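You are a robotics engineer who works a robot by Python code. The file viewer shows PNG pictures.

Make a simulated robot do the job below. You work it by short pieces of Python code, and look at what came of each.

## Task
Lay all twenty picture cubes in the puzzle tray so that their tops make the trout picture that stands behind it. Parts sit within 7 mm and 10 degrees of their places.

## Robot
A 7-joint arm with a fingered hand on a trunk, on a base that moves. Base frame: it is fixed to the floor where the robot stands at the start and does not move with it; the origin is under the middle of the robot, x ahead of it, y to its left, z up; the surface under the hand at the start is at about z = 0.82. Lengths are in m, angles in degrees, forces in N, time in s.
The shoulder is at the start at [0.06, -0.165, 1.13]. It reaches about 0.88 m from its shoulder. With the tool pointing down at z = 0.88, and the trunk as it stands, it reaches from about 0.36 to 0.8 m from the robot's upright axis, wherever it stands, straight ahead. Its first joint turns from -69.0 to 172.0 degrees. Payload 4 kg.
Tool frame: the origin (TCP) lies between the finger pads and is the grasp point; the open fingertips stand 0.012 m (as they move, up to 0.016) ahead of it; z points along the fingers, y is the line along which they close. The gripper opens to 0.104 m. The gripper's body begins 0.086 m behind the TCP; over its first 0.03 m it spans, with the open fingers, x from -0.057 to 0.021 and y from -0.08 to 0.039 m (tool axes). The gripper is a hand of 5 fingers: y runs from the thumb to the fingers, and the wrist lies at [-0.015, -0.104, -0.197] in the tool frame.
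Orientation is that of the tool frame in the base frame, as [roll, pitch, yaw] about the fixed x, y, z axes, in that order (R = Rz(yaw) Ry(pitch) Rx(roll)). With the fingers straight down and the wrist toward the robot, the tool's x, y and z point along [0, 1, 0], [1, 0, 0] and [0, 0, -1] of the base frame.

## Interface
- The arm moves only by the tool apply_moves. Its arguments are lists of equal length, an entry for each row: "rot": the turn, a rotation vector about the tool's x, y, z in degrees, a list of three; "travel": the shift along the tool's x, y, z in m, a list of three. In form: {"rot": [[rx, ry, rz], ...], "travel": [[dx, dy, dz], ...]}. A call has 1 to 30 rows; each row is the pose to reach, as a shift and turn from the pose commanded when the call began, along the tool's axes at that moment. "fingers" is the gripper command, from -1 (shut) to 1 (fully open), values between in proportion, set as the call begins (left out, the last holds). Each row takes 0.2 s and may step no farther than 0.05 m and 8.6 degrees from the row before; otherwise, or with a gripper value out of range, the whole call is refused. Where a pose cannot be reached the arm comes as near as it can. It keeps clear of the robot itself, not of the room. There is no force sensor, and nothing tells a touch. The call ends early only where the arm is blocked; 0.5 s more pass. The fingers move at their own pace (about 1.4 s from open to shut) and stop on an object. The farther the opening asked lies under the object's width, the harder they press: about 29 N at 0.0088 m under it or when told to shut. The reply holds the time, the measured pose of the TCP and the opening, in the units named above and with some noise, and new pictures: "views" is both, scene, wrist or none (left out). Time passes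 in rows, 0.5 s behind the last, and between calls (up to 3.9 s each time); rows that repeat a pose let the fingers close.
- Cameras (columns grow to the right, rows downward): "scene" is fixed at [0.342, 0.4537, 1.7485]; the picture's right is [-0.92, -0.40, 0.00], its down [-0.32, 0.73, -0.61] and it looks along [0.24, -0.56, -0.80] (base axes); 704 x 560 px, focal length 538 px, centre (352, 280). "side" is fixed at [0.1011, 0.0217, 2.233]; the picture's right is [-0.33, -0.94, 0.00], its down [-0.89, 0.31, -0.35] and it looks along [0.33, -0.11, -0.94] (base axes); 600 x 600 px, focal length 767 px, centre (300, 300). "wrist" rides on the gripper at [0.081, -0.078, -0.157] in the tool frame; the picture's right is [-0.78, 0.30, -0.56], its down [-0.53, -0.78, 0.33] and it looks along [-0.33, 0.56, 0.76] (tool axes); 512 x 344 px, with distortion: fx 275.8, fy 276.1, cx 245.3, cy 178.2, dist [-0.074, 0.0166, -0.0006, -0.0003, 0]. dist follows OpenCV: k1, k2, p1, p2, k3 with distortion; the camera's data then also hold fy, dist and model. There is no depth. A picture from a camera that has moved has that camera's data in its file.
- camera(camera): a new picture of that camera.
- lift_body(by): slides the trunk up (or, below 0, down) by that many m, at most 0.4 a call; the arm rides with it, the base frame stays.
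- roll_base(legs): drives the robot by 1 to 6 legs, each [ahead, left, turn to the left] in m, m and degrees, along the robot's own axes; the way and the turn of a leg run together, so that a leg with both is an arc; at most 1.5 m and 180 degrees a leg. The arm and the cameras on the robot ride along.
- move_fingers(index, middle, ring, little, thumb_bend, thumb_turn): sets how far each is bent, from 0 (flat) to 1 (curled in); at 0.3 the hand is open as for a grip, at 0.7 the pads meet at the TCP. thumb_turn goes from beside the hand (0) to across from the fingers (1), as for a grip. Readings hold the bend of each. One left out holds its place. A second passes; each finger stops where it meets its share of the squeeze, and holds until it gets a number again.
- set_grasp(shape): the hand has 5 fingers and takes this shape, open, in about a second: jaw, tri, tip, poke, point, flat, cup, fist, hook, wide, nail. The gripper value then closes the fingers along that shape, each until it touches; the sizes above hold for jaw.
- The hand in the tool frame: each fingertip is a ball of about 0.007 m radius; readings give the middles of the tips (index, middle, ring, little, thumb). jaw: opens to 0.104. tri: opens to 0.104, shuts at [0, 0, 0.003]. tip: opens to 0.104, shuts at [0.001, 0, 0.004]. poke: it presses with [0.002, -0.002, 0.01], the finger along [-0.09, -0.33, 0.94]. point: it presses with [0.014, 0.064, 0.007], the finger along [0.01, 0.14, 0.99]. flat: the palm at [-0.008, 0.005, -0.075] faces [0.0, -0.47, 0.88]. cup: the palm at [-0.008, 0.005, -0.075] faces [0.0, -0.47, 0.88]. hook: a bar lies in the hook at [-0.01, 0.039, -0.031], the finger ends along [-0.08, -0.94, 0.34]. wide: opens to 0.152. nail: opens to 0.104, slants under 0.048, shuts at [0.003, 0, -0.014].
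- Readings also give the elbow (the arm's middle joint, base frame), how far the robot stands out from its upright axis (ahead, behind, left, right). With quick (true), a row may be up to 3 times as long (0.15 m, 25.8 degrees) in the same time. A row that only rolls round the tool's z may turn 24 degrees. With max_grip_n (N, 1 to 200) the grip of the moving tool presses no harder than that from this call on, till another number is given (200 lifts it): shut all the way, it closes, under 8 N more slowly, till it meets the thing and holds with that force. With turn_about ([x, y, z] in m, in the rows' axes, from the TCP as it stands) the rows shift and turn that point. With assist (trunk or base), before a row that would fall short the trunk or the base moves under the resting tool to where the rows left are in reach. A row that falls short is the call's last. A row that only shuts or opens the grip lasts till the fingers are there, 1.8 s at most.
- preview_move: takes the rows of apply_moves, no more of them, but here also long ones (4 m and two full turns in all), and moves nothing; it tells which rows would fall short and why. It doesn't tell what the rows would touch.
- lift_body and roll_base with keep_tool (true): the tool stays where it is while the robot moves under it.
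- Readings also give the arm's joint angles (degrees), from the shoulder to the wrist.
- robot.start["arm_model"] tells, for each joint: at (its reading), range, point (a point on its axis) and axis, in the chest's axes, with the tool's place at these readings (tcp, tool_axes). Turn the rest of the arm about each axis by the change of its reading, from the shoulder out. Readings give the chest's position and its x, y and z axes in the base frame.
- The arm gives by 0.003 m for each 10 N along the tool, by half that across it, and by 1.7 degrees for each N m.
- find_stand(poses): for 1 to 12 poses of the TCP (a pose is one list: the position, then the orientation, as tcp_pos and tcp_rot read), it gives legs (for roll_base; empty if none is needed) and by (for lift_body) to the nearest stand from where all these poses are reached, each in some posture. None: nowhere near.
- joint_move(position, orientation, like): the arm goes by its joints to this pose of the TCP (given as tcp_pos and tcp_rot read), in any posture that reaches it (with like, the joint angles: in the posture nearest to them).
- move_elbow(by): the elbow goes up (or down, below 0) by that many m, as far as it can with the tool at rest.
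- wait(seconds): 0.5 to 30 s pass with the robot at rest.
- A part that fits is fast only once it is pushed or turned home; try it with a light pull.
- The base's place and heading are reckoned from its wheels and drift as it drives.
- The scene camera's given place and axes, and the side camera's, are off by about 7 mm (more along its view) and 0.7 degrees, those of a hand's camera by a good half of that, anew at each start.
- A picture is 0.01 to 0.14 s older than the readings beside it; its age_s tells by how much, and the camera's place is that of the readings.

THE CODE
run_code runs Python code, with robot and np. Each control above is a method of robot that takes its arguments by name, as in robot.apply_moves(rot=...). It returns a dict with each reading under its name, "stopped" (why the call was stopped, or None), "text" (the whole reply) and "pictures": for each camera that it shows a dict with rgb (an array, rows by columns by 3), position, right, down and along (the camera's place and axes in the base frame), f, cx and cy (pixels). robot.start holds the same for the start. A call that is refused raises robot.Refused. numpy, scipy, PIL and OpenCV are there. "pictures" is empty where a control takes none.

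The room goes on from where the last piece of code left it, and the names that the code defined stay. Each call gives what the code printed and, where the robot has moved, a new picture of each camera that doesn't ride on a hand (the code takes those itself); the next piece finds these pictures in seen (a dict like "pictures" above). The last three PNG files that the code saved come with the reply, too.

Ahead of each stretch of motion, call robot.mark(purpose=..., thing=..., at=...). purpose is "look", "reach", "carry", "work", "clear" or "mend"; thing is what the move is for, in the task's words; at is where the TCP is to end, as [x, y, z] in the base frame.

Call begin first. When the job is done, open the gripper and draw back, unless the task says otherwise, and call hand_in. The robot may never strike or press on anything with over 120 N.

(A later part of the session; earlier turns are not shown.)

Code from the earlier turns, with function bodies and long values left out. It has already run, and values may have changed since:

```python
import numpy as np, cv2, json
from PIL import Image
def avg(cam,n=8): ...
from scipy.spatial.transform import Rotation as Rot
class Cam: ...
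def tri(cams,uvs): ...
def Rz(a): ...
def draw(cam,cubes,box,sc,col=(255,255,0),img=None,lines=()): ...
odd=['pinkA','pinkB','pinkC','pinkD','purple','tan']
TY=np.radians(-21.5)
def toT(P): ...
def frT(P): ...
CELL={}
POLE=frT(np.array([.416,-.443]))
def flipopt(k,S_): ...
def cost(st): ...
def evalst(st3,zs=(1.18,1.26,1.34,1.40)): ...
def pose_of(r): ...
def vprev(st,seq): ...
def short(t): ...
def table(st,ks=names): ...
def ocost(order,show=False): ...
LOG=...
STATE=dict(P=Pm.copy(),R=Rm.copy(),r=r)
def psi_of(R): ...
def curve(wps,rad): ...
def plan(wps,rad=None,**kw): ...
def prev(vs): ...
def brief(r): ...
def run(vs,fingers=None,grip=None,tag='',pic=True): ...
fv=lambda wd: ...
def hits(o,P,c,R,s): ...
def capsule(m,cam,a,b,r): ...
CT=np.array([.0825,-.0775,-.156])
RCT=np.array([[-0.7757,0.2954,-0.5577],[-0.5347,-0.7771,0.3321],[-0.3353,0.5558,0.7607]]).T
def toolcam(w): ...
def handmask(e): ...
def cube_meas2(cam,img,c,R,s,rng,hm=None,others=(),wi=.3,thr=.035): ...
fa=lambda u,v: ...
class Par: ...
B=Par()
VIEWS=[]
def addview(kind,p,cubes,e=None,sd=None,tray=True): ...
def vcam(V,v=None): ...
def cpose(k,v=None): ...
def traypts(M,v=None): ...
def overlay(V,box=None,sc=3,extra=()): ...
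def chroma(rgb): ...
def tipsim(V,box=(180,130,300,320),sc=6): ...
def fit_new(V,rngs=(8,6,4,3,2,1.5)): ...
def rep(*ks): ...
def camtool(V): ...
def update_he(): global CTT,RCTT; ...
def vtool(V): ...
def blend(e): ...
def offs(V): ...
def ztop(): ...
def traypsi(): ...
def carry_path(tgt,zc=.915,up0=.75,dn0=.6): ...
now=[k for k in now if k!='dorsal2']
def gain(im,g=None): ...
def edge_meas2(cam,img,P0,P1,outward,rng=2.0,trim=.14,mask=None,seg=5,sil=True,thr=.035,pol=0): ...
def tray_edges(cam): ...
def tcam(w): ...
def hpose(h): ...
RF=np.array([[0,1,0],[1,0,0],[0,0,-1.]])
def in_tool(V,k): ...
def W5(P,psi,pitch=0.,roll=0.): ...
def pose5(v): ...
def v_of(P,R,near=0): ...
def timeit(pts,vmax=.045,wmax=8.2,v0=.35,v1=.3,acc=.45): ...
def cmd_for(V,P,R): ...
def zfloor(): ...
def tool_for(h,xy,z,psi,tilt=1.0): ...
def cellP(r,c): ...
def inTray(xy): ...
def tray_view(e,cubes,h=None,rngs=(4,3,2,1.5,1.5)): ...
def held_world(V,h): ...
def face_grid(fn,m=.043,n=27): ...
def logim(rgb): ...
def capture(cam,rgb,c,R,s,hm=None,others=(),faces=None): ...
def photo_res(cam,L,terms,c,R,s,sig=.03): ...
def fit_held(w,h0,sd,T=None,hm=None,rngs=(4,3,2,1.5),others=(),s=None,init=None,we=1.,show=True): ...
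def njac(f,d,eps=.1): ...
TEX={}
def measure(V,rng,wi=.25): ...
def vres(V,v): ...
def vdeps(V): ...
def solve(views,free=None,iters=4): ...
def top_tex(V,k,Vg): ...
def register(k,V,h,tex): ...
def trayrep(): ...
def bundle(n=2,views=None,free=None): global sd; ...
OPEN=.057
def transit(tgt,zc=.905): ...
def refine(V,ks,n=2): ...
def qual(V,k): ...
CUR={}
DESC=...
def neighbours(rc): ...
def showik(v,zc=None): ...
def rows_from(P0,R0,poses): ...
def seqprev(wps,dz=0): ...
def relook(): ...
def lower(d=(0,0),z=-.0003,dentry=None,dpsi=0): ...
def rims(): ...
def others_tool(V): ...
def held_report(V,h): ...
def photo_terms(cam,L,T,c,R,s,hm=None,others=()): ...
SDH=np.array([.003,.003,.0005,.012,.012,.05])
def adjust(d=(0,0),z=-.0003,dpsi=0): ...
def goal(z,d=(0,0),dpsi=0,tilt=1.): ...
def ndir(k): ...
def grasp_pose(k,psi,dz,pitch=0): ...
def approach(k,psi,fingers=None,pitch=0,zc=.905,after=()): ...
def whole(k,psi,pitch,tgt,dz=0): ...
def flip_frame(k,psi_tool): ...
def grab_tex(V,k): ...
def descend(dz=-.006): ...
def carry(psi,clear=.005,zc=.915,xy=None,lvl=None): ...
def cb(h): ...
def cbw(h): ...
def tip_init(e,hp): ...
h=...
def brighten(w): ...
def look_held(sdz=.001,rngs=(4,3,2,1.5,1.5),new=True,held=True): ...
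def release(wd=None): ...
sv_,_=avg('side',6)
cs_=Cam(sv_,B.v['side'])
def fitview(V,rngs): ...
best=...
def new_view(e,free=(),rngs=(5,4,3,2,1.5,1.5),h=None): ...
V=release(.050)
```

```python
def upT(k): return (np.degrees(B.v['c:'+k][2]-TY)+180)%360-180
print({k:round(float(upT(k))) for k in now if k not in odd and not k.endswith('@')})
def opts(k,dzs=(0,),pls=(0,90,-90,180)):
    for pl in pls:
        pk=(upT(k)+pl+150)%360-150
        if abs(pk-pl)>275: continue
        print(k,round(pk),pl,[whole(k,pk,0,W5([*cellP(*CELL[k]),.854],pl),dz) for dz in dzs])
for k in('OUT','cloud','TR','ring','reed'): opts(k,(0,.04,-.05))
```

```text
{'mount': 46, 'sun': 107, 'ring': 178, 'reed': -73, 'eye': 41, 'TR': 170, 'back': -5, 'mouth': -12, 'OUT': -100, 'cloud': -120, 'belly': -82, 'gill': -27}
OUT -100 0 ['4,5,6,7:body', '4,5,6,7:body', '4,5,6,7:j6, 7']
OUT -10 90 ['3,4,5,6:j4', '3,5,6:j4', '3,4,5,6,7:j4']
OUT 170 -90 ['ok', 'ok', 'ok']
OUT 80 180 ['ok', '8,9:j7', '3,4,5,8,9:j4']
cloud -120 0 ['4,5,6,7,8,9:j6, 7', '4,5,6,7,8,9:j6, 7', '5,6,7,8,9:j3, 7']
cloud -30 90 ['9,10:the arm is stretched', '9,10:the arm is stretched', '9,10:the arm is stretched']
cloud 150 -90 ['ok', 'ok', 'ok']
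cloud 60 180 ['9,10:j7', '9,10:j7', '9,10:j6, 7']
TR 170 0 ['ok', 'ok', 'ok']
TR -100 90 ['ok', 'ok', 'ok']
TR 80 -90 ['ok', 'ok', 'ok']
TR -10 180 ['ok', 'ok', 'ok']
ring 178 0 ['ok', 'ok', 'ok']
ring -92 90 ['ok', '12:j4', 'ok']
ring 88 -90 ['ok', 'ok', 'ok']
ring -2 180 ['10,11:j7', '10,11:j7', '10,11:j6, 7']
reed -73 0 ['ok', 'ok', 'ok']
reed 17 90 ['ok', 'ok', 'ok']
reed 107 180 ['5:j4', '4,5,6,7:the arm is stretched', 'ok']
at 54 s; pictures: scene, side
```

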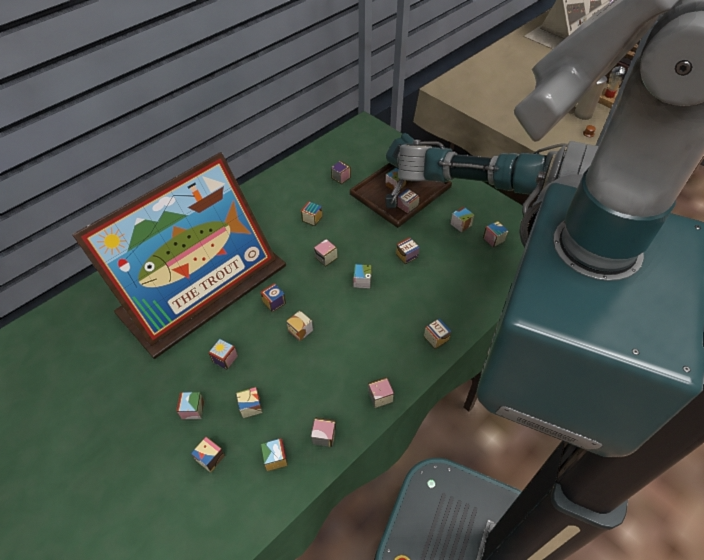

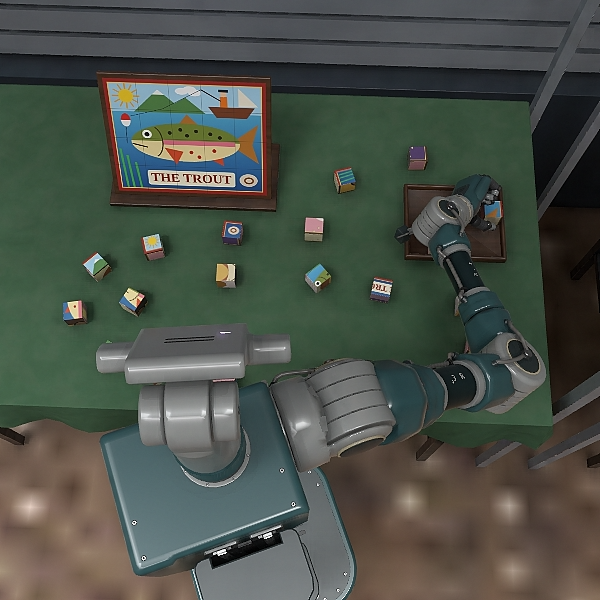

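```python
def setcell(k,d,a=0,sdv=(.001,.001,.02)):
    rc=CELL[k.rstrip('@0123456789')]; q=B.v['c:'+k]; t=B.v['tray'][2]; yaw=t+np.round((q[2]-t)/(np.pi/2))*np.pi/2+np.radians(a)
    B.add('c:'+k,np.r_[cellP(*rc)+Rz(t)[:2,:2]@np.array(d)/1000,yaw],sd=sdv)
setcell('pinkB@',(-.2,-.5),.4,(.002,.002,.03)); del TEX['pinkB@']; V['cubes'].remove('pinkB@'); V['extra']=[cpose('pinkB@')]; measure(V,1.5)
showik(W5([*cellP(3,3),.854],180)); print(); showik(grasp_pose('OUT',80,-.006)); print(); showik(grasp_pose('OUT',170,-.006))
```

```text
-20 [  46   33   50   29  -39 -113  146] [ 0.56 -0.09  1.12] 2.0
0 [  42   36   33   29  -17 -115  151] [ 0.54 -0.11  1.11] -0.0
20 [  40   41   15   29    4 -116  157] [ 0.54 -0.13  1.12] -1.0
40 [  39   45   -4   29   26 -114  162] [ 0.53 -0.15  1.13] 1.0
60 [  41   50  -24   29   47 -111  167] [ 0.53 -0.16  1.14] 4.0
80 [  45   54  -48   29   67 -107  170] [ 0.54 -0.17  1.16] 2.0
100 [  53   56  -73   29   87 -102  171] [ 0.54 -0.18  1.18] 1.0
120 [  62   57 -100   29  106  -97  170] [ 0.55 -0.17  1.2 ] 2.0

-20 [  -4  -33   63  133   23 -121 -115] [0.21 0.17 1.01] -10.0
0 [ -20  -23   46  133   38 -111  -97] [0.15 0.09 1.  ] 0.0
20 [-32  -9  34 133  48 -98 -83] [ 0.12 -0.01  1.01] 11.0
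40 [-41   6  24 133  55 -83 -71] [ 0.11 -0.1   1.03] 11.0
60 [-47  23  17 133  60 -67 -61] [ 0.14 -0.19  1.08] 11.0
80 [-52  40  10 133  61 -51 -50] [ 0.19 -0.26  1.13] 11.0
100 [-55  58   3 133  58 -35 -36] [ 0.27 -0.3   1.18] 11.0
120 [-54  76  -7 133  41 -20  -9] [ 0.36 -0.31  1.23] 11.0

-20 [  -6  -19   28  121  -18 -143  176] [0.24 0.11 0.98] -28.0
0 [ -12   -4   16  121   15 -143 -155] [0.23 0.01 0.96] -28.0
20 [ -15   13    6  121   43 -134 -131] [ 0.25 -0.08  0.98] -19.0
40 [ -15   30   -5  121   60 -120 -117] [ 0.3  -0.16  1.01] -5.0
60 [ -11   46  -19  121   72 -104 -109] [ 0.35 -0.22  1.06] 11.0
80 [   3   61  -41  121   82  -87 -105] [ 0.42 -0.25  1.13] 23.0
100 [  40   69  -85  121   91  -69 -104] [ 0.49 -0.24  1.19] 23.0
120 [  80   63 -133  121  101  -51 -106] [ 0.55 -0.2   1.26] 14.0
at 54 s; pictures: none, as the robot has not moved
```

```python
def run(vs,fingers=None,grip=None,tag='',pic=True):
    assert len(vs)<=30
    kw=rows_from(STATE['P'],STATE['R'],[pose5(v) for v in vs])
    Rs=[STATE['R']]+[pose5(v)[1] for v in vs]
    if max(np.degrees(Rot.from_matrix(a.T@b).magnitude()) for a,b in zip(Rs,Rs[1:]))>8.55: kw['quick']=True; print('quick rows')
    if fingers is not None: kw['fingers']=float(fingers)
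    if grip is not None: kw['max_grip_n']=grip
    r=robot.apply_moves(**kw); STATE['v']=vs[-1].copy(); STATE['P'],STATE['R']=pose5(vs[-1]); STATE['r']=r; brief(r)
    if r['stopped'] or 'short' in r['text'] or np.linalg.norm(pose_of(r)[0]-STATE['P'])>.006:
        print(r['text']); LOG.append(dict(r=r,w=None,tag=tag+' STOP')); raise RuntimeError('move not as planned')
    LOG.append(dict(r=r,w=avg('wrist',4)[0] if pic else None,tag=tag,v=STATE['v'].copy())); return r
def plan(wps,rad=None,**kw):
    wps=[STATE['v'].copy()]+[np.array(x,float) for x in wps]; pts=curve(wps,rad or [(.5,.3)]*(len(wps)-2)); w_=8.2
    while True:
        vs=timeit(pts,wmax=w_,**kw)
        if len(vs)<=29 or w_>14: return vs
        w_+=.5
V=approach('OUT',170,fingers=fv(OPEN),zc=.915)
```

```text
OUT 24 rows every row is in reach
t 59.2 T[0.4373 0.0447 0.8875] err mm [-0.3  1.1  0.4] deg [-0.1   0.1  -0.02] w 0.0564 q [-1.7, 58.5, -29.2, 126.6, 83.0, -95.4, -101.1] elb [ 0.4  -0.25  1.12] zc 1.3007 
cube moved by [-0.   0.2  0. ] quality (54, 0.23) view [-0.  -0.4 -1.5 -0.9 -0.6 -0.5]
at 59 s; pictures: scene, side, a.png
```

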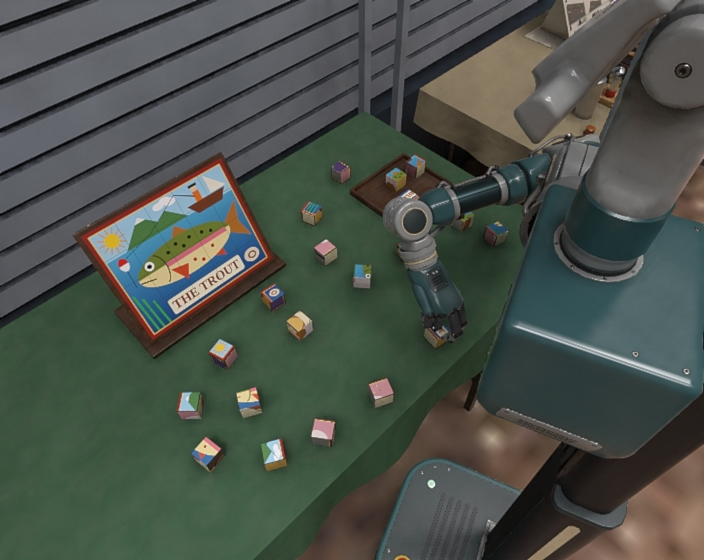

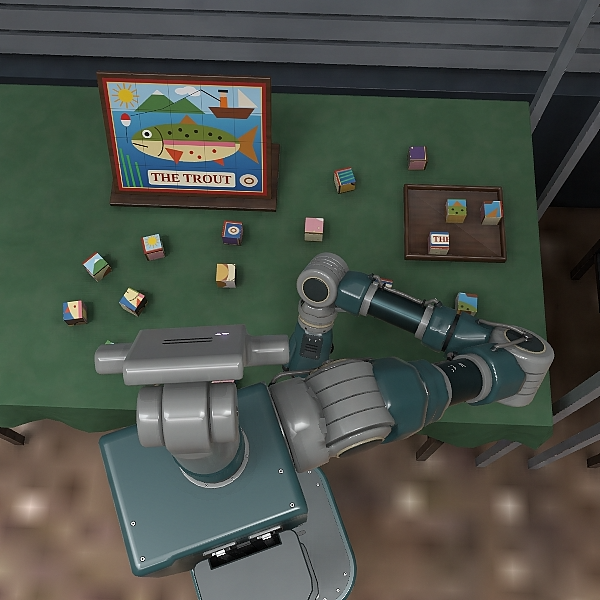

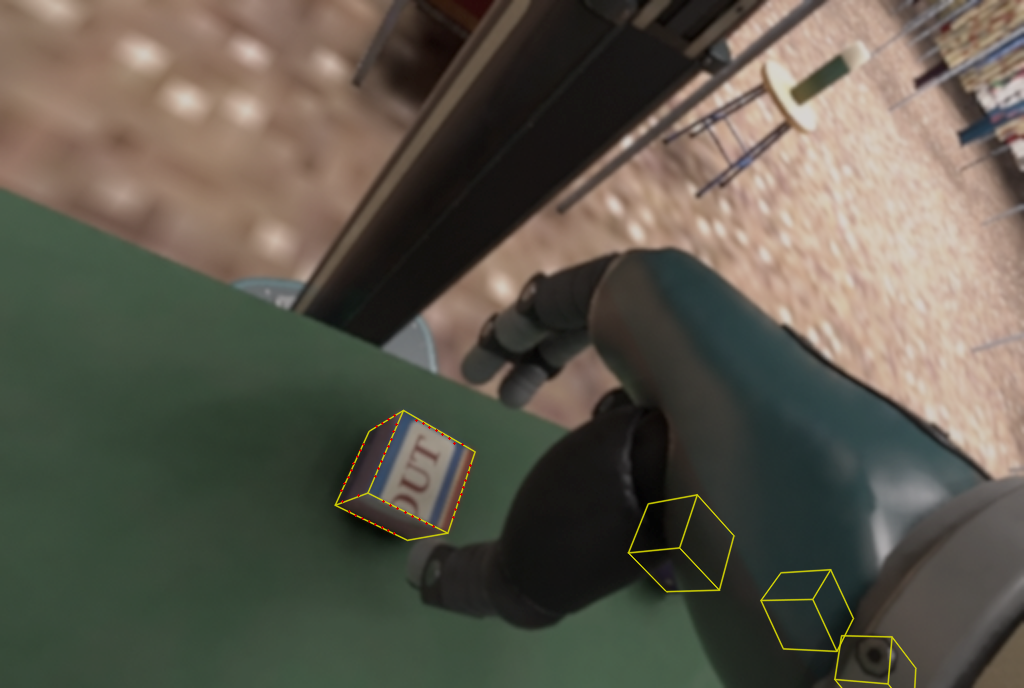

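```python
descend(); V=carry(-90); print(bundle(2)); rep('td','tray'); trayrep(); CUR['h0'],CUR['TX']=grab_tex(CUR['Vg'],CUR['k']); CUR['hp'][[0,2]]=CUR['h0'][[0,2]]; look_held(.0007,new=False);
```

```text
t 60.1 T[0.4375 0.0424 0.8472] err mm [-0.   0.3  0.1] deg [-0.2   0.1   0.07] w 0.0564 q [-3.0, 56.2, -32.0, 121.0, 78.6, -92.5, -105.6] elb [ 0.4  -0.24  1.1 ] zc 1.3007 
in tool [-1.7  1.6 12.7] [ 0.2 -0.1 -1.2] (52, 0.32) {'+z': 607, '+y': 541, '-x': 494}
29 rows every row is in reach
quick rows
t 67.2 T[ 0.7253 -0.261   0.8727] err mm [ 0.9 -1.2  0.9] deg [-0.1  -0.    0.09] w 0.0346 q [9.3, 23.5, 30.9, 86.7, -21.8, -98.1, 73.3] elb [ 0.4  -0.09  1.  ] zc 1.2994 
held mm [-1.33  0.66 12.14] deg [-1.25  0.5  -0.24] bottom [-1.17  1.05 29.88] sd [0.11 0.13 0.18] [0.2  0.13 0.11] n 44 res 0.26 0.79
  tips [[9.1, 23.7, 2.3], [-9.4, 22.7, 2.4], [-0.1, -23.8, 2.8]]
  -> bottom off cell [0.11 0.18] height 18.1 yaw -1.02 lean [-0.5  1.3] view [ 0.7 -0.3 -0.5 -2.  -0.7  1.3]
[1.23 0.89 1.01]
td [148.5 185.    5.8 164.3 201.4  17.4] [0.2 0.3 0.1 0.2 0.3 0.1]
tray [ 642.4 -494.2 -372.3] [0.2 0.2 1. ]
       .        |       .        |       .        |       .        |       .        
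       .        |       .        | +0.3 -0.7 +0.3d|       .        | +1.2 -0.1 +1.2d
       .        |       .        |       .        |       .        |       .        
       .        | -0.1 -0.7 +0.0d|       .        |       .        |       .        
held mm [-1.5   1.17 12.38] deg [-1.3   0.4  -0.43] bottom [-1.37  1.57 30.14] sd [0.11 0.13 0.18] [0.19 0.13 0.11] n 44 res 0.26 0.78
  tips [[9.1, 23.7, 2.3], [-9.4, 22.7, 2.4], [-0.1, -23.8, 2.8]]
  -> bottom off cell [-0.51  0.16] height 17.3 yaw -0.9 lean [-0.5  1.4] view [ 0.3  0.1 -0.8 -0.7 -0.8  1.9]
at 67 s; pictures: scene, side, a.png
```

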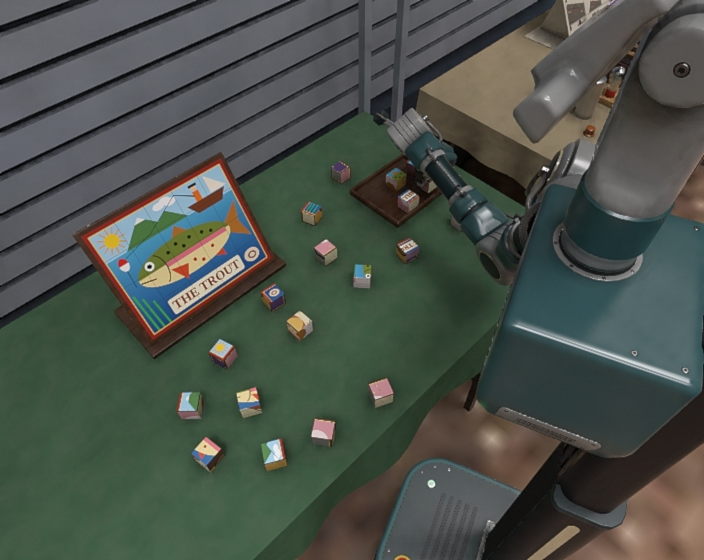

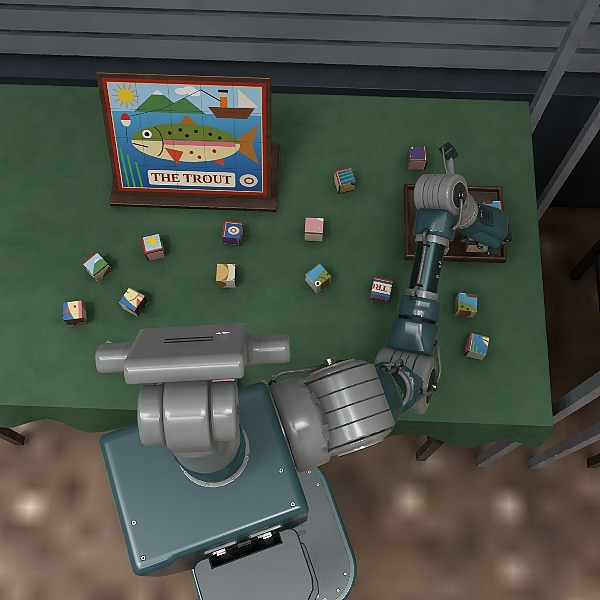

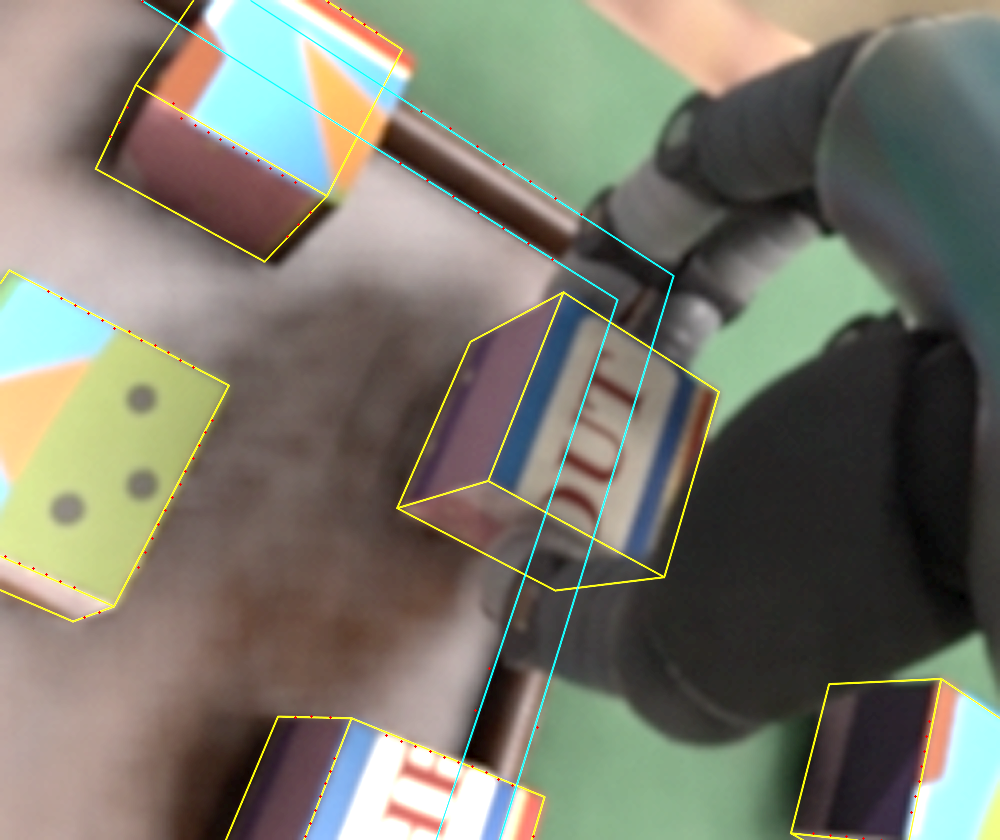

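```python
def refit_cube(V,k,span=.003,step=.0015):
    q0=B.v['c:'+k].copy(); mu,s_=B.pri['c:'+k]; B.pri['c:'+k]=(q0.copy(),np.array([.01,.01,.1])); best=None; cam=vcam(V)
    oth=[cpose(k2) for k2 in V['cubes'] if k2!=k]+V.get('extra',[])+(rims() if k.endswith('@') else [])
    for dx in np.arange(-span,span+1e-6,step):
        for dy in np.arange(-span,span+1e-6,step):
            B.v['c:'+k][:]=q0+[dx,dy,0]
            for g in(2,1.5):
                M=cube_meas2(cam,V['img'],*cpose(k),g,V['hm'],oth,.6); U=dict(V,meas=[(k,M)],ph=[])
                if len(M)>3: solve([U],free=['c:'+k],iters=2)
            if len(M)>3:
                sc=(M[:,7]/(1+vres(U,B.v)**2)).sum()
                if best is None or sc>best[0]: best=(sc,B.v['c:'+k].copy())
    B.v['c:'+k][:]=best[1]; B.pri['c:'+k]=(best[1].copy(),np.array([.01,.01,.1])); measure(V,1.5); print(k,'moved',(toT(best[1][:2]-q0[:2])*1000).round(1),np.degrees(best[1][2]-q0[2]).round(1),'score',round(best[0],1))
def retex(V,k): TEX[k]=capture(vcam(V),V['p']['rgb'],*cpose(k),V['hm'],[cpose(k2) for k2 in V['cubes'] if k2!=k]+V.get('extra',[]),faces=['+z'])
refit_cube(V,'pinkB@'); retex(V,'pinkB@'); print(bundle(2)); rep('td','tray'); trayrep(); Image.fromarray(gain(overlay(V,(0,60,300,344),4))).save('b.png')
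CUR['h0'],CUR['TX']=grab_tex(CUR['Vg'],CUR['k']); look_held(.0007,new=False);
```

```text
pinkB@ moved [-3.   0.4] -0.8 score 28.7
[1.28 0.81 1.03]
td [148.4 184.8   5.8 164.2 201.3  17.4] [0.2 0.3 0.1 0.2 0.3 0.1]
tray [ 642.1 -494.3 -373.1] [0.2 0.2 1. ]
       .        |       .        |       .        |       .        |       .        
       .        |       .        | +0.2 -0.7 +0.3d|       .        | -1.8 +0.3 +0.3d
       .        |       .        |       .        |       .        |       .        
       .        | -0.0 -0.7 -0.0d|       .        |       .        |       .        
held mm [-1.53  0.98 12.43] deg [-1.24  0.46 -0.43] bottom [-1.38  1.36 30.19] sd [0.11 0.12 0.17] [0.19 0.13 0.11] n 44 res 0.24 0.78
  tips [[9.1, 23.7, 2.3], [-9.4, 22.7, 2.4], [-0.1, -23.8, 2.8]]
  -> bottom off cell [-0.41  0.24] height 17.3 yaw -0.87 lean [-0.5  1.3] view [ 0.5 -0.1 -0.5 -0.9 -0.6  2. ]
at 67 s; pictures: b.png, a.png
```

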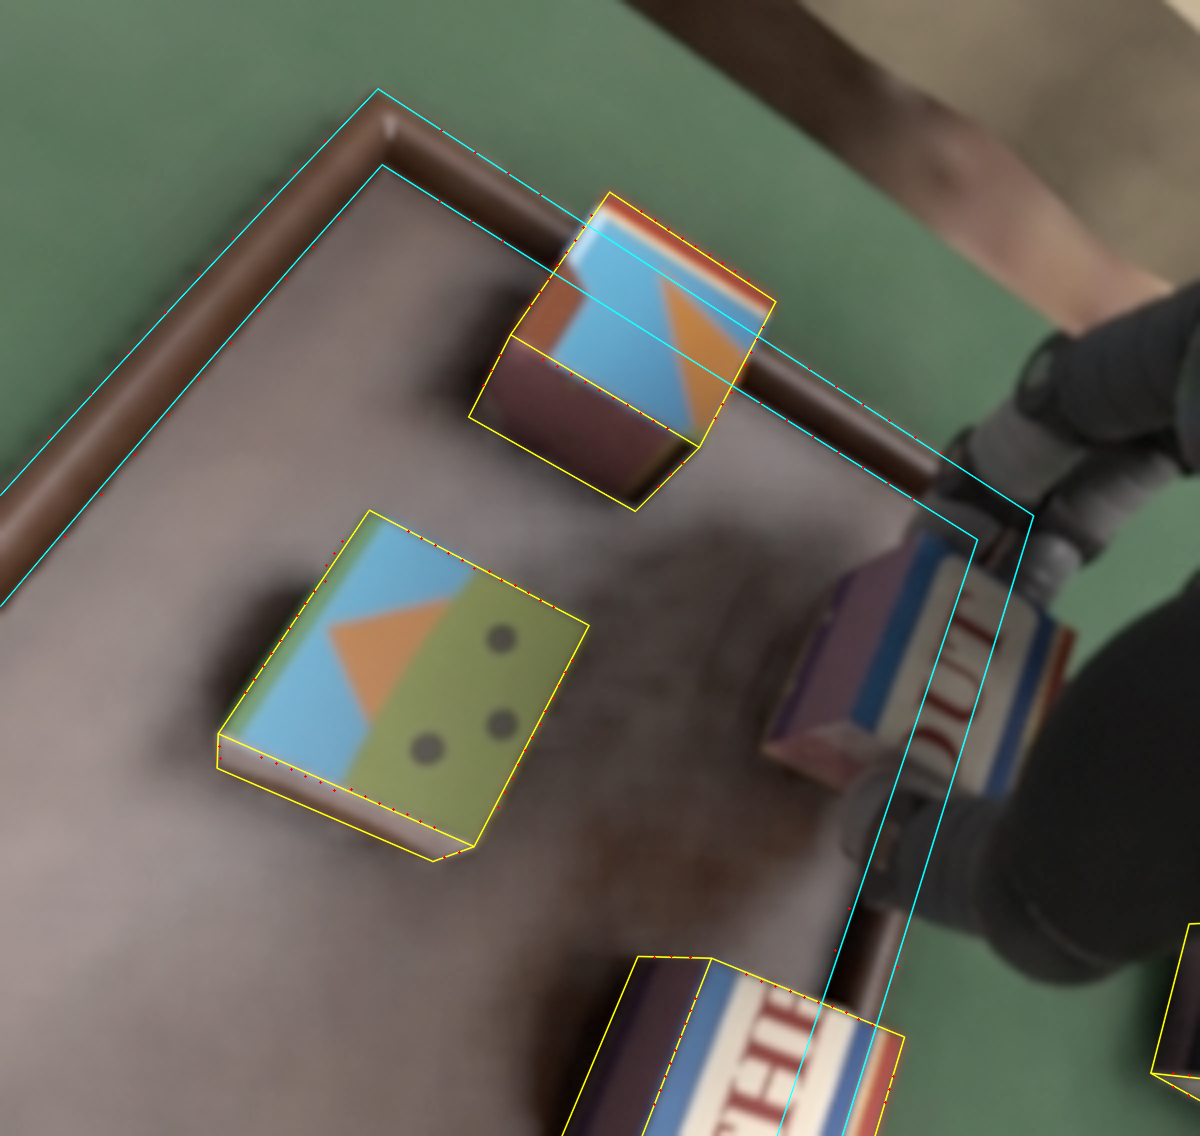

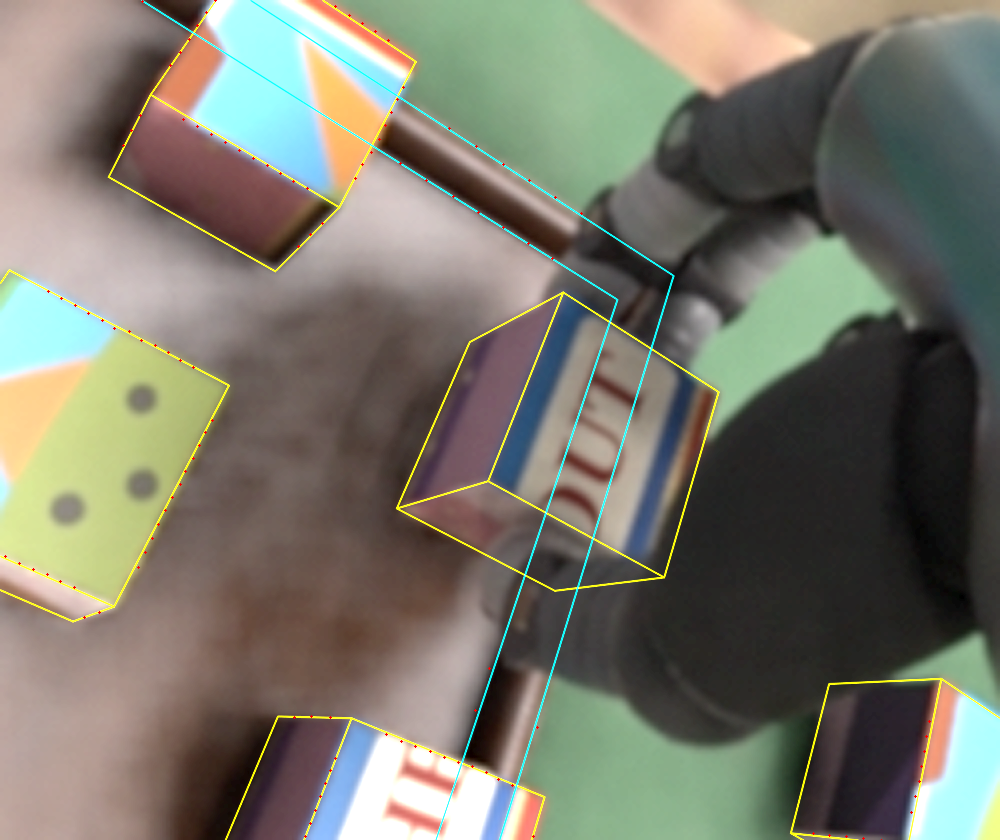

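```python
V=lower(d=(-.4,-.4),dentry=(.5,-.4))
```

```text
t 68.5 T[ 0.7235 -0.2608  0.8569] err mm [-1.2  0.3  2.7] deg [-0.3   0.15  0.05] w 0.0346 q [8.8, 23.1, 31.4, 84.5, -20.7, -95.5, 73.0] elb [ 0.4  -0.09  1.  ] zc 1.2994 
held mm [-1.42  0.95 12.31] deg [-1.27  0.61 -0.52] bottom [-1.23  1.35 30.07] sd [0.12 0.13 0.17] [0.19 0.13 0.11] n 44 res 0.29 0.67
  tips [[9.1, 23.7, 2.3], [-9.4, 22.7, 2.4], [-0.1, -23.8, 2.8]]
  -> bottom off cell [-0.83 -0.43] height -0.1 yaw 0.34 lean [-0.3  0.3] view [-0.7 -0.1  1.4  0.3 -0.9  0.6]
at 69 s; pictures: scene, side, a.png
```

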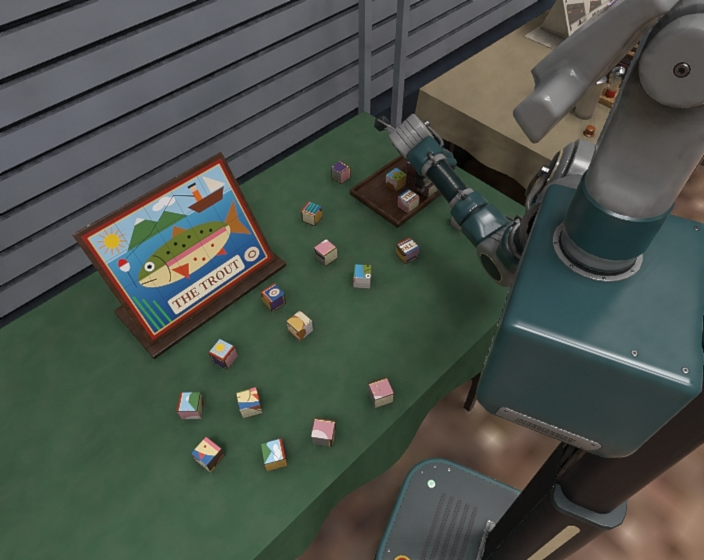

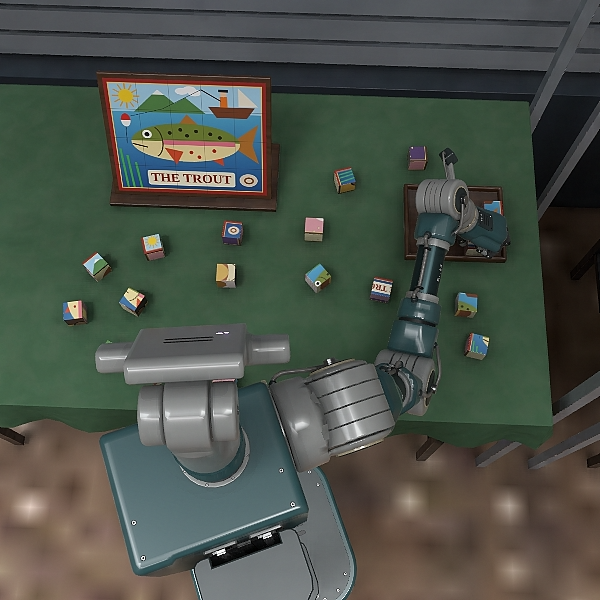

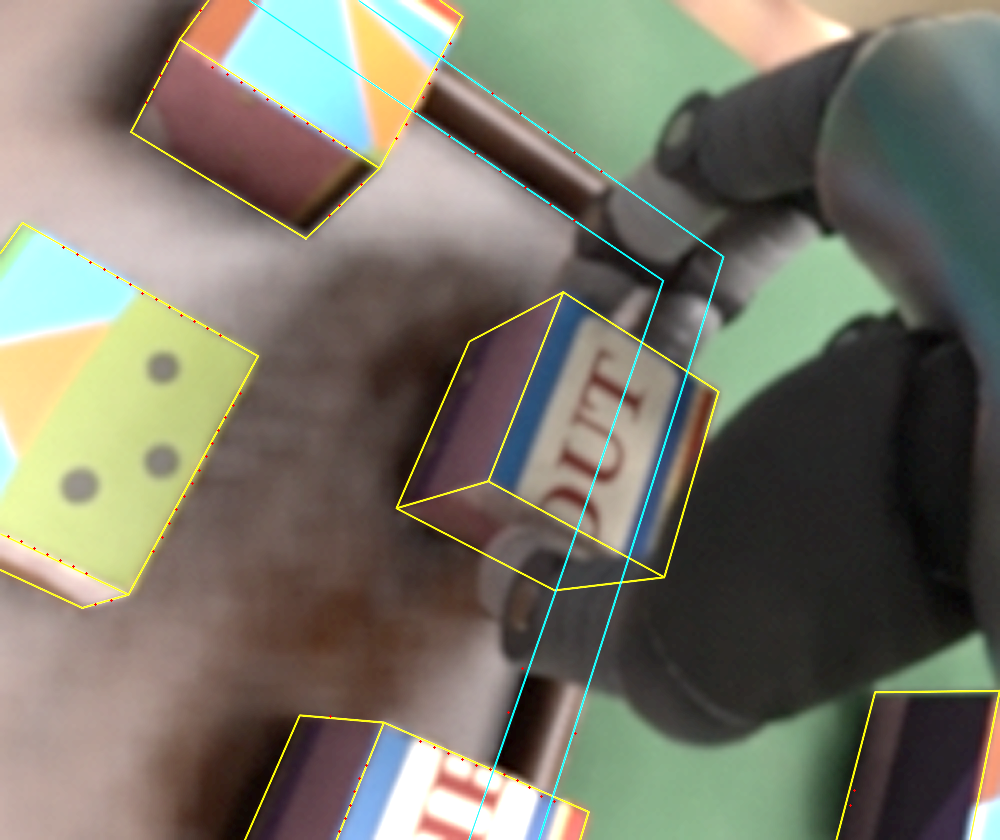

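```python
V=release()
SPH=np.array([[.08,-.08,-.165,.028],[-.015,-.104,-.197,.068],[-.015,0,-.085,.045],[-.015,-.05,-.125,.045],[0,.035,-.035,.022],[0,-.04,-.04,.022],[-.037,.005,-.05,.02],[0,0,.005,.03]])
def boxd(P,c,R,s): q=np.abs((P-c)@R)-np.asarray(s)/2; return np.linalg.norm(np.maximum(q,0),axis=-1)+np.minimum(q.max(-1),0)
cs2=[vcam(VIEWS[0]),vcam(VIEWS[1])]
pc=[tri(cs2,[np.array(a,float),np.array(b,float)]) for a,b in(((96.5,71),(73,233.5)),((270,77),(221,152)),((119,191),(153,339.5)),((266.5,196),(271,258.5)))]; print(toT(np.array(pc)).round(3))
upv=(pc[0]+pc[1]-pc[2]-pc[3]); upv/=np.linalg.norm(upv); lf=pc[0]-pc[1]; Lw=np.linalg.norm(lf); lf/=Lw; upv-=lf*(upv@lf); nrm=np.cross(lf,upv)
OBST={'picture':((pc[0]+pc[1])/2-upv*.14+nrm*.006,np.array([nrm,lf,upv]).T,[.02,Lw+.004,.285]),'foot':(frT(np.array([.87,.306,.826])),Rz(TY),[.16,.345,.016]),'pole':(np.r_[POLE,1.],Rz(TY),[.035,.035,2.])}
def clearance(vs):
    out={}
    for v in vs:
        P,R=pose5(v); C=P+SPH[:,:3]@R.T
        for k,o in OBST.items(): out[k]=min(out.get(k,9),(boxd(C,*o)-SPH[:,3]).min())
        for k in now: 
            out['cubes']=min(out.get('cubes',9),(boxd(C[:4],*cpose(k))-SPH[:4,3]).min())
    return {k:round(float(x),3) for k,x in out.items()}
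_prev=prev
def prev(vs):
    cl=clearance(vs); t=_prev(vs)
    if min(cl.values())<.04: print('clearance',cl)
    return t if min(cl.values())>.006 else 'too near '+str(cl)+t
V=approach('reed',-73)
```

```text
t 70.2 T[ 0.7244 -0.2618  0.8551] err mm [-0.4 -0.7  0.9] deg [-0.3   0.15  0.05] w 0.0564 q [8.9, 23.1, 31.4, 84.4, -20.7, -95.4, 73.0] elb [ 0.4 -0.1  1. ] zc 1.2994 
held mm [-1.57  0.37 14.25] deg [-1.35  0.7  -0.41] bottom [-1.35  0.78 32.  ] sd [0.11 0.12 0.17] [0.18 0.13 0.1 ] n 42 res 0.54 0.61
  tips [[8.3, 34.9, 4.1], [-9.1, 35.2, 4.1], [0.4, -36.0, 2.8]]
  -> bottom off cell [-0.38  0.29] height -2.0 yaw 0.21 lean [-0.4  0.3] view [-0.1 -0.1  0.4  0.4 -1.8  0.4]
       .        |       .        |       .        |       .        |       .        
       .        |       .        | +0.2 -0.7 +0.3d|       .        | -1.8 +0.3 +0.3d
       .        |       .        |       .        |       .        |       .        
       .        | -0.0 -0.7 -0.0d|       .        | +0.2 +1.4 -0.3d|       .        
[[0.948 0.464 1.058]
 [0.948 0.146 1.056]
 [0.818 0.456 0.844]
 [0.82  0.156 0.838]]
clearance {'picture': 0.019, 'foot': 0.088, 'pole': 0.276, 'cubes': 0.034}
reed 9 rows every row is in reach
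t 72.5 T[8.592e-01 5.000e-04 8.884e-01] err mm [-1.4  1.1  1.1] deg [ 0.   -0.2   0.02] w 0.0564 q [34.9, 11.1, 4.4, 66.7, -30.9, -98.1, 80.2] elb [0.51 0.03 1.04] zc 1.3001 
cube moved by [0.2 0.  0.4] quality (52, 0.1) view [ 0.2 -0.7 -1.2  1.1 -3.3 -0.8]
at 72 s; pictures: scene, side, a.png
```

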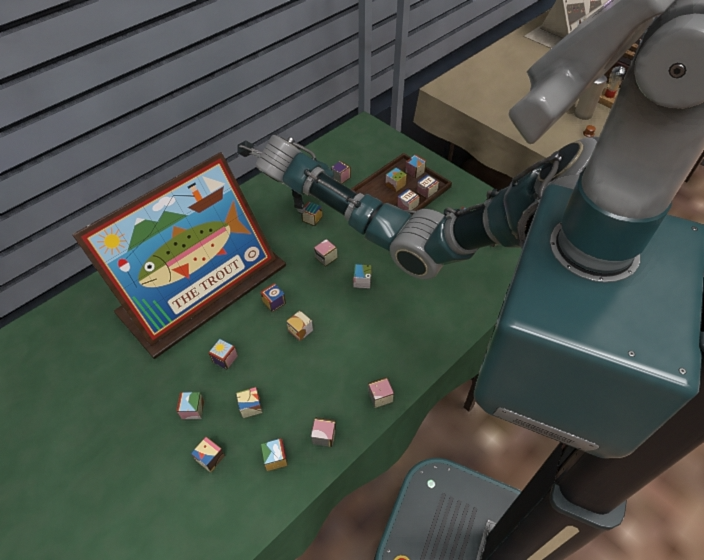

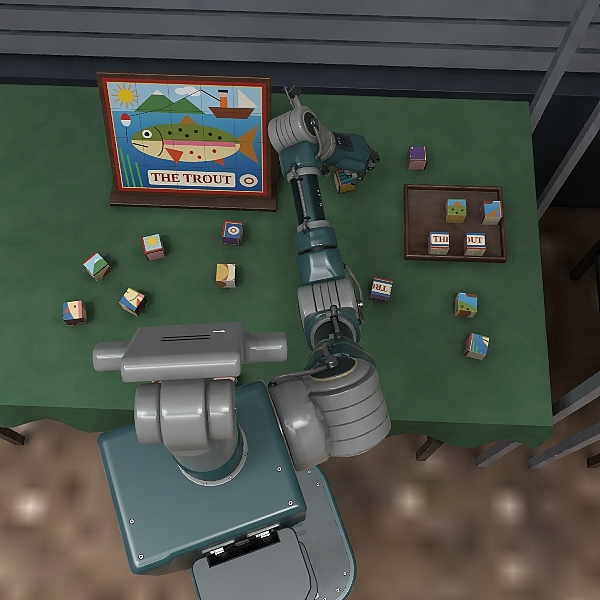

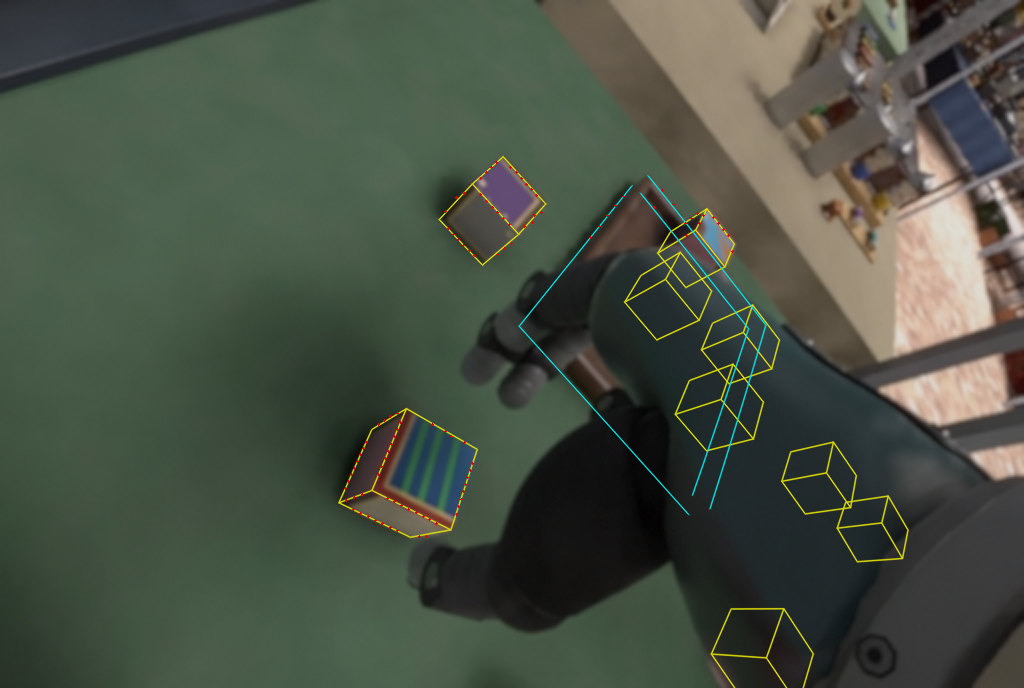

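```python
print(bundle(2)); trayrep(); rep('s','td','z0')
for V_ in VIEWS:
    if V_['kind']!='wrist': continue
    tg=V_['e']['tag']; k=tg.split()[-1]
    if tg.startswith('open'): k+='@'
    elif not(tg.startswith('at ') or tg.startswith('hover')): continue
    if k=='grasp': k='dorsal2'
    if k not in V_['cubes']: continue
    Pv,Rv=vtool(V_); h_=in_tool(V_,k); oth=[(Rv.T@(o[0]-Pv),Rv.T@o[1],o[2]) for o in [cpose(k2) for k2 in V_['cubes'] if k2!=k]+rims()]
    hf,_=fit_held(brighten(V_['p']),h_,np.array([.01,.01,.01,.002,.002,.03]),None,hm=V_['hm'],others=oth,rngs=(2,1.5),show=False)
    Pm,Rm=pose_of(V_['e']['r']); Pc,Rc=pose5(V_['e']['v'])
    print(f"{tg:14s}",(h_[:3]*1000).round(1),'free-flat',((hf-h_)[:3]*1000).round(1),'vis-reading',toT((Pv-Pm)*1000).round(1),'vis-cmd',toT((Pv-Pc)*1000).round(1))
```

```text
[1.34 0.76 1.06]
       .        |       .        |       .        |       .        |       .        
       .        |       .        | +0.1 -0.7 +0.3d|       .        | -1.9 +0.5 +0.4d
       .        |       .        |       .        |       .        |       .        
       .        | -0.1 -0.9 +0.1d|       .        | +0.3 +1.3 -0.2d|       .        
s [35.5] [0.]
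td [147.2 184.5   5.9 164.1 201.2  17.3] [0.2 0.3 0.1 0.2 0.3 0.1]
z0 [819.3] [0.2]
hover dorsal2  [ 2.9  3.6 53.3] free-flat [-0.  -0.1  0. ] vis-reading [ 0.7  0.6 -0.3] vis-cmd [-0.9  1.6  0.4]
at grasp       [-0.   0.1 11.7] free-flat [-0.3  0.1 -0. ] vis-reading [-1.5  1.2 -0.9] vis-cmd [-1.6  1.4 -0.3]
open dorsal    [-0.3 -2.7 14. ] free-flat [-0.3 -0.3 -0.1] vis-reading [-0.   0.9 -0.8] vis-cmd [-0.2  1.5  0.1]
hover THE      [ 2.3 -1.8 51.1] free-flat [-0.8  0.8  2.2] vis-reading [ 0.2  0.9 -0. ] vis-cmd [-1.7  1.4  1. ]
at THE         [-0.3 -0.9 12.6] free-flat [ 0.2 -0.2 -0.3] vis-reading [0.6 2.1 0.8] vis-cmd [-0.6  2.7  1.9]
open THE       [ 0.5  0.3 10.8] free-flat [-0.2 -0.2  0.4] vis-reading [-0.8  0.  -1. ] vis-cmd [-1.2  2.   1. ]
hover pinkB    [-28.9   2.7  38.9] free-flat [-0.5  0.7  1.5] vis-reading [-0.7 -0.8 -1.1] vis-cmd [-0.9  0.3  0.5]
at pinkB       [0.4 1.2 7.7] free-flat [-0.1  0.4  0.3] vis-reading [-0.4 -1.  -0.5] vis-cmd [-0.7  0.4  0.3]
hover OUT      [ 1.5  1.1 51.9] free-flat [-0.2  0.1  0.7] vis-reading [0.2 1.2 1.5] vis-cmd [-0.   2.2  1.9]
at OUT         [-1.8  1.8 13.4] free-flat [-0.5  0.6  1.5] vis-reading [0.2 0.  3.3] vis-cmd [0.1 0.3 3.4]
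open OUT       [-0.7 -0.8 12.5] free-flat [-1.   1.   2.1] vis-reading [-0.2  0.9  0.4] vis-cmd [-0.6  0.1  1.2]
hover reed     [ 0.5  2.9 52.6] free-flat [-0.   0.   0.1] vis-reading [0.1 0.4 1.3] vis-cmd [-1.2  1.5  2.4]
at 72 s; pictures: none, as the robot has not moved
```

```python
def groups(M,k):
    if k=='tray': key=np.where(np.abs(M[:,0])>.999,np.sign(M[:,0]),2*np.sign(M[:,1]))*10+M[:,2]
    else: key=(np.where(np.abs(M[:,:3])>.499,np.sign(M[:,:3]),0)*[1,3,9]).sum(1)
    u,inv,n=np.unique(key,return_inverse=True,return_counts=True); return inv,n
def decor(r,M,k,sb=.8):
    inv,n=groups(M,k); w_=M[:,7]; sw=np.bincount(inv,w_*w_); m=np.bincount(inv,r*w_)/sw
    al=1-1/np.sqrt(1+sw*sb**2); r=r-(al*m)[inv]*w_
    if k!='tray':
        u=(1-al)[inv]*w_*(w_>.3); su=u@u
        if su>0: r=r-(1-1/np.sqrt(1+su*.6**2))*(r@u)/su*u
    return r
def vres(V,v,raw=False):
    cam=vcam(V,v); out=[]
    for k,M in V['meas']:
        if k=='tray': P=traypts(M,v)
        else: c,R,s=cpose(k,v); P=c+M[:,:3]@R.T*s
        r=((cam.proj(P)-M[:,3:5])*M[:,5:7]).sum(1)*M[:,7]/(.35 if V['kind']=='wrist' else .6)
        out.append(r if raw or V.get('raw') else decor(r,M,k))
    for k,t in V.get('ph',[]): out.append(photo_res(cam,V['L'],t,*cpose(k,v),sig=.08))
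    return np.concatenate(out) if out else np.zeros(0)
def fitview(V,rngs):
    for g in rngs: V['raw']=g>2; measure(V,g); solve([V],free=[f"v{V['i']}"],iters=2)
    V['raw']=False
def blend(e):
    Pm,Rm=pose_of(e['r']); c0=Cam(e['w']); Pc,Rc=pose5(e['v']); Pc=Pc+frT(np.array([-.0004,.0006,.0009]))
    U_,_,V_=np.linalg.svd(c0.R+Rm@RCT); R=U_@V_
    return dict(e['w'],position=(c0.c+Pm+Pc+2*Rm@CT)/3,right=R[:,0],down=R[:,1],along=R[:,2])
VSD=np.array([.0007]*3+[.0017]*3)
for V_ in VIEWS[4:]:
    old=vcam(V_); V_['p']=blend(V_['e']); n=Cam(V_['p']); B.v[f"v{V_['i']}"][:]=np.r_[n.R.T@(old.c-n.c),Rot.from_matrix(n.R.T@old.R).as_rotvec()]-B.v['he']; B.pri[f"v{V_['i']}"]=(np.zeros(6),VSD.copy())
_addview=addview
def addview(kind,p,cubes,e=None,sd=None,tray=True): return _addview(kind,p,cubes,e,VSD.copy(),tray)
print(bundle(3),CTT); trayrep(); rep('s','td','z0','he')
for V_ in VIEWS[4:]:
    Pv,Rv=vtool(V_); Pm,Rm=pose_of(V_['e']['r']); Pc,Rc=pose5(V_['e']['v'])
    print(f"{V_['e']['tag']:18s}",(B.v[f"v{V_['i']}"]*1000).round(1),'vis-reading',toT((Pv-Pm)*1000).round(1),'vis-cmd',toT((Pv-Pc)*1000).round(1))
```

```text
[1.09 0.63 0.59] [ 0.07658724 -0.07531795 -0.15662155]
       .        |       .        |       .        |       .        |       .        
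       .        |       .        | +0.2 -0.7 +0.4d|       .        | -1.9 +0.5 +0.4d
       .        |       .        |       .        |       .        |       .        
       .        | -0.0 -0.9 +0.1d|       .        | +0.3 +1.4 -0.3d|       .        
s [35.4] [0.]
td [147.1 184.5   6.1 163.8 201.   17.6] [0.3 0.3 0.1 0.3 0.3 0.2]
z0 [819.1] [0.2]
he [ 5.5  0.9  2.9  1.4 -1.   3.7] [0.2 0.2 0.2 0.6 0.5 0.7]
hover dorsal       [-0.  -0.5 -0.1 -0.3  0.   0.2] vis-reading [ 0.9  0.5 -0.4] vis-cmd [-0.   2.   1.2]
hover dorsal2      [-0.3  0.1 -0.6 -0.3  0.3  1.1] vis-reading [ 1.   0.3 -0. ] vis-cmd [-0.6  1.3  0.7]
after lift         [-0.7  0.5  0.7 -0.4  0.4  0.4] vis-reading [-0.2  0.7 -0.3] vis-cmd [-1.1  1.1 -0.6]
at grasp           [-0.1  0.6  0.5 -0.1  0.5 -0.2] vis-reading [-1.1  1.1 -0.5] vis-cmd [-1.2  1.2  0.1]
closed             [ 0.2  0.5  0.1  0.3  0.3 -0.3] vis-reading [-1.   1.1 -0.1] vis-cmd [-1.1  1.1  0.7]
tray hover dorsal  [ 1.   0.2  0.4 -0.6  1.5 -0.5] vis-reading [ 0.6 -1.9  0.5] vis-cmd [ 0.6 -0.1  0.7]
low hover dorsal   [0.2 0.2 0.4 0.4 0.1 0. ] vis-reading [ 0.1 -0.2  0.4] vis-cmd [ 0.1  0.6 -0.1]
set dorsal         [ 0.6 -0.   0.2  0.6  0.6 -0.4] vis-reading [ 0.1 -0.   0.1] vis-cmd [-0.2  0.2  0.9]
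open dorsal        [-0.3 -0.2  0.3  1.1 -0.1  0.1] vis-reading [-0.   0.7 -0.5] vis-cmd [-0.2  1.3  0.4]
hover THE          [-0.1  0.3  0.2 -0.3 -0.4 -0.6] vis-reading [ 0.3  0.8 -0.5] vis-cmd [-1.5  1.3  0.6]
at THE             [ 0.   0.7 -0.2 -1.2 -0.3  0.1] vis-reading [ 0.3  1.7 -0.2] vis-cmd [-0.9  2.3  1. ]
tray hover THE     [-0.2  0.3  0.1  0.9 -0.5 -1. ] vis-reading [ 0.   1.2 -1. ] vis-cmd [-0.6  1.1  1.7]
set THE            [ 0.2 -0.6 -1.2  0.3  0.5 -0.3] vis-reading [-1.1  0.5  1.1] vis-cmd [-1.   1.6  2.7]
adjust THE         [-0.2 -0.1 -0.5  2.  -1.4 -4.6] vis-reading [-1.1  0.4 -0.1] vis-cmd [-0.5  1.7  2.2]
open THE           [-0.2  0.2  0.1 -0.7  0.6  0.1] vis-reading [-0.3 -0.5 -0.8] vis-cmd [-0.8  1.5  1.2]
hover pinkB        [ 0.9  0.2  0.3 -0.6 -0.5  1.9] vis-reading [-0.5 -0.8 -0.8] vis-cmd [-0.7  0.3  0.7]
at pinkB           [ 1.1  0.2 -0.2  0.7 -0.6 -0.3] vis-reading [-0.6 -1.1 -0.3] vis-cmd [-0.9  0.3  0.6]
tray hover pinkB   [ 0.6 -0.7  0.  -0.5 -2.   0.3] vis-reading [0.2 0.5 0.4] vis-cmd [1.  2.1 0. ]
set pinkB          [-1.8 -1.1  0.2 -0.   2.2 -0. ] vis-reading [ 0.9  1.5 -2. ] vis-cmd [ 0.1  1.7 -0. ]
open pinkB         [-1.5 -0.5 -0.1  0.4  3.1 -0.2] vis-reading [ 0.6  1.4 -1.4] vis-cmd [-0.3  1.5  0.5]
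hover OUT          [ 0.   0.4 -0.2 -0.8 -0.1 -0.1] vis-reading [0.2 0.9 0.4] vis-cmd [-0.   2.   0.8]
at OUT             [-0.1 -0.1 -0.5 -0.  -0.4  0.1] vis-reading [-0.3  0.8  0.7] vis-cmd [-0.3  1.1  0.9]
tray hover OUT     [ 0.3 -0.3 -0.5 -0.9 -0.   1.7] vis-reading [-1.   1.3  0.4] vis-cmd [-0.2  0.   1.4]
set OUT            [-0.1 -0.2  0.8 -0.3 -0.7  0.2] vis-reading [ 0.4 -0.2 -1.2] vis-cmd [-0.8  0.1  1.5]
open OUT           [ 0.3 -0.   0.   0.9 -2.4  0.7] vis-reading [0.1 1.  0.6] vis-cmd [-0.3  0.2  1.5]
hover reed         [ 0.2 -0.1 -0.7  0.8 -1.  -0.4] vis-reading [0.3 0.1 0.8] vis-cmd [-1.   1.2  1.9]
at 72 s; pictures: none, as the robot has not moved
```

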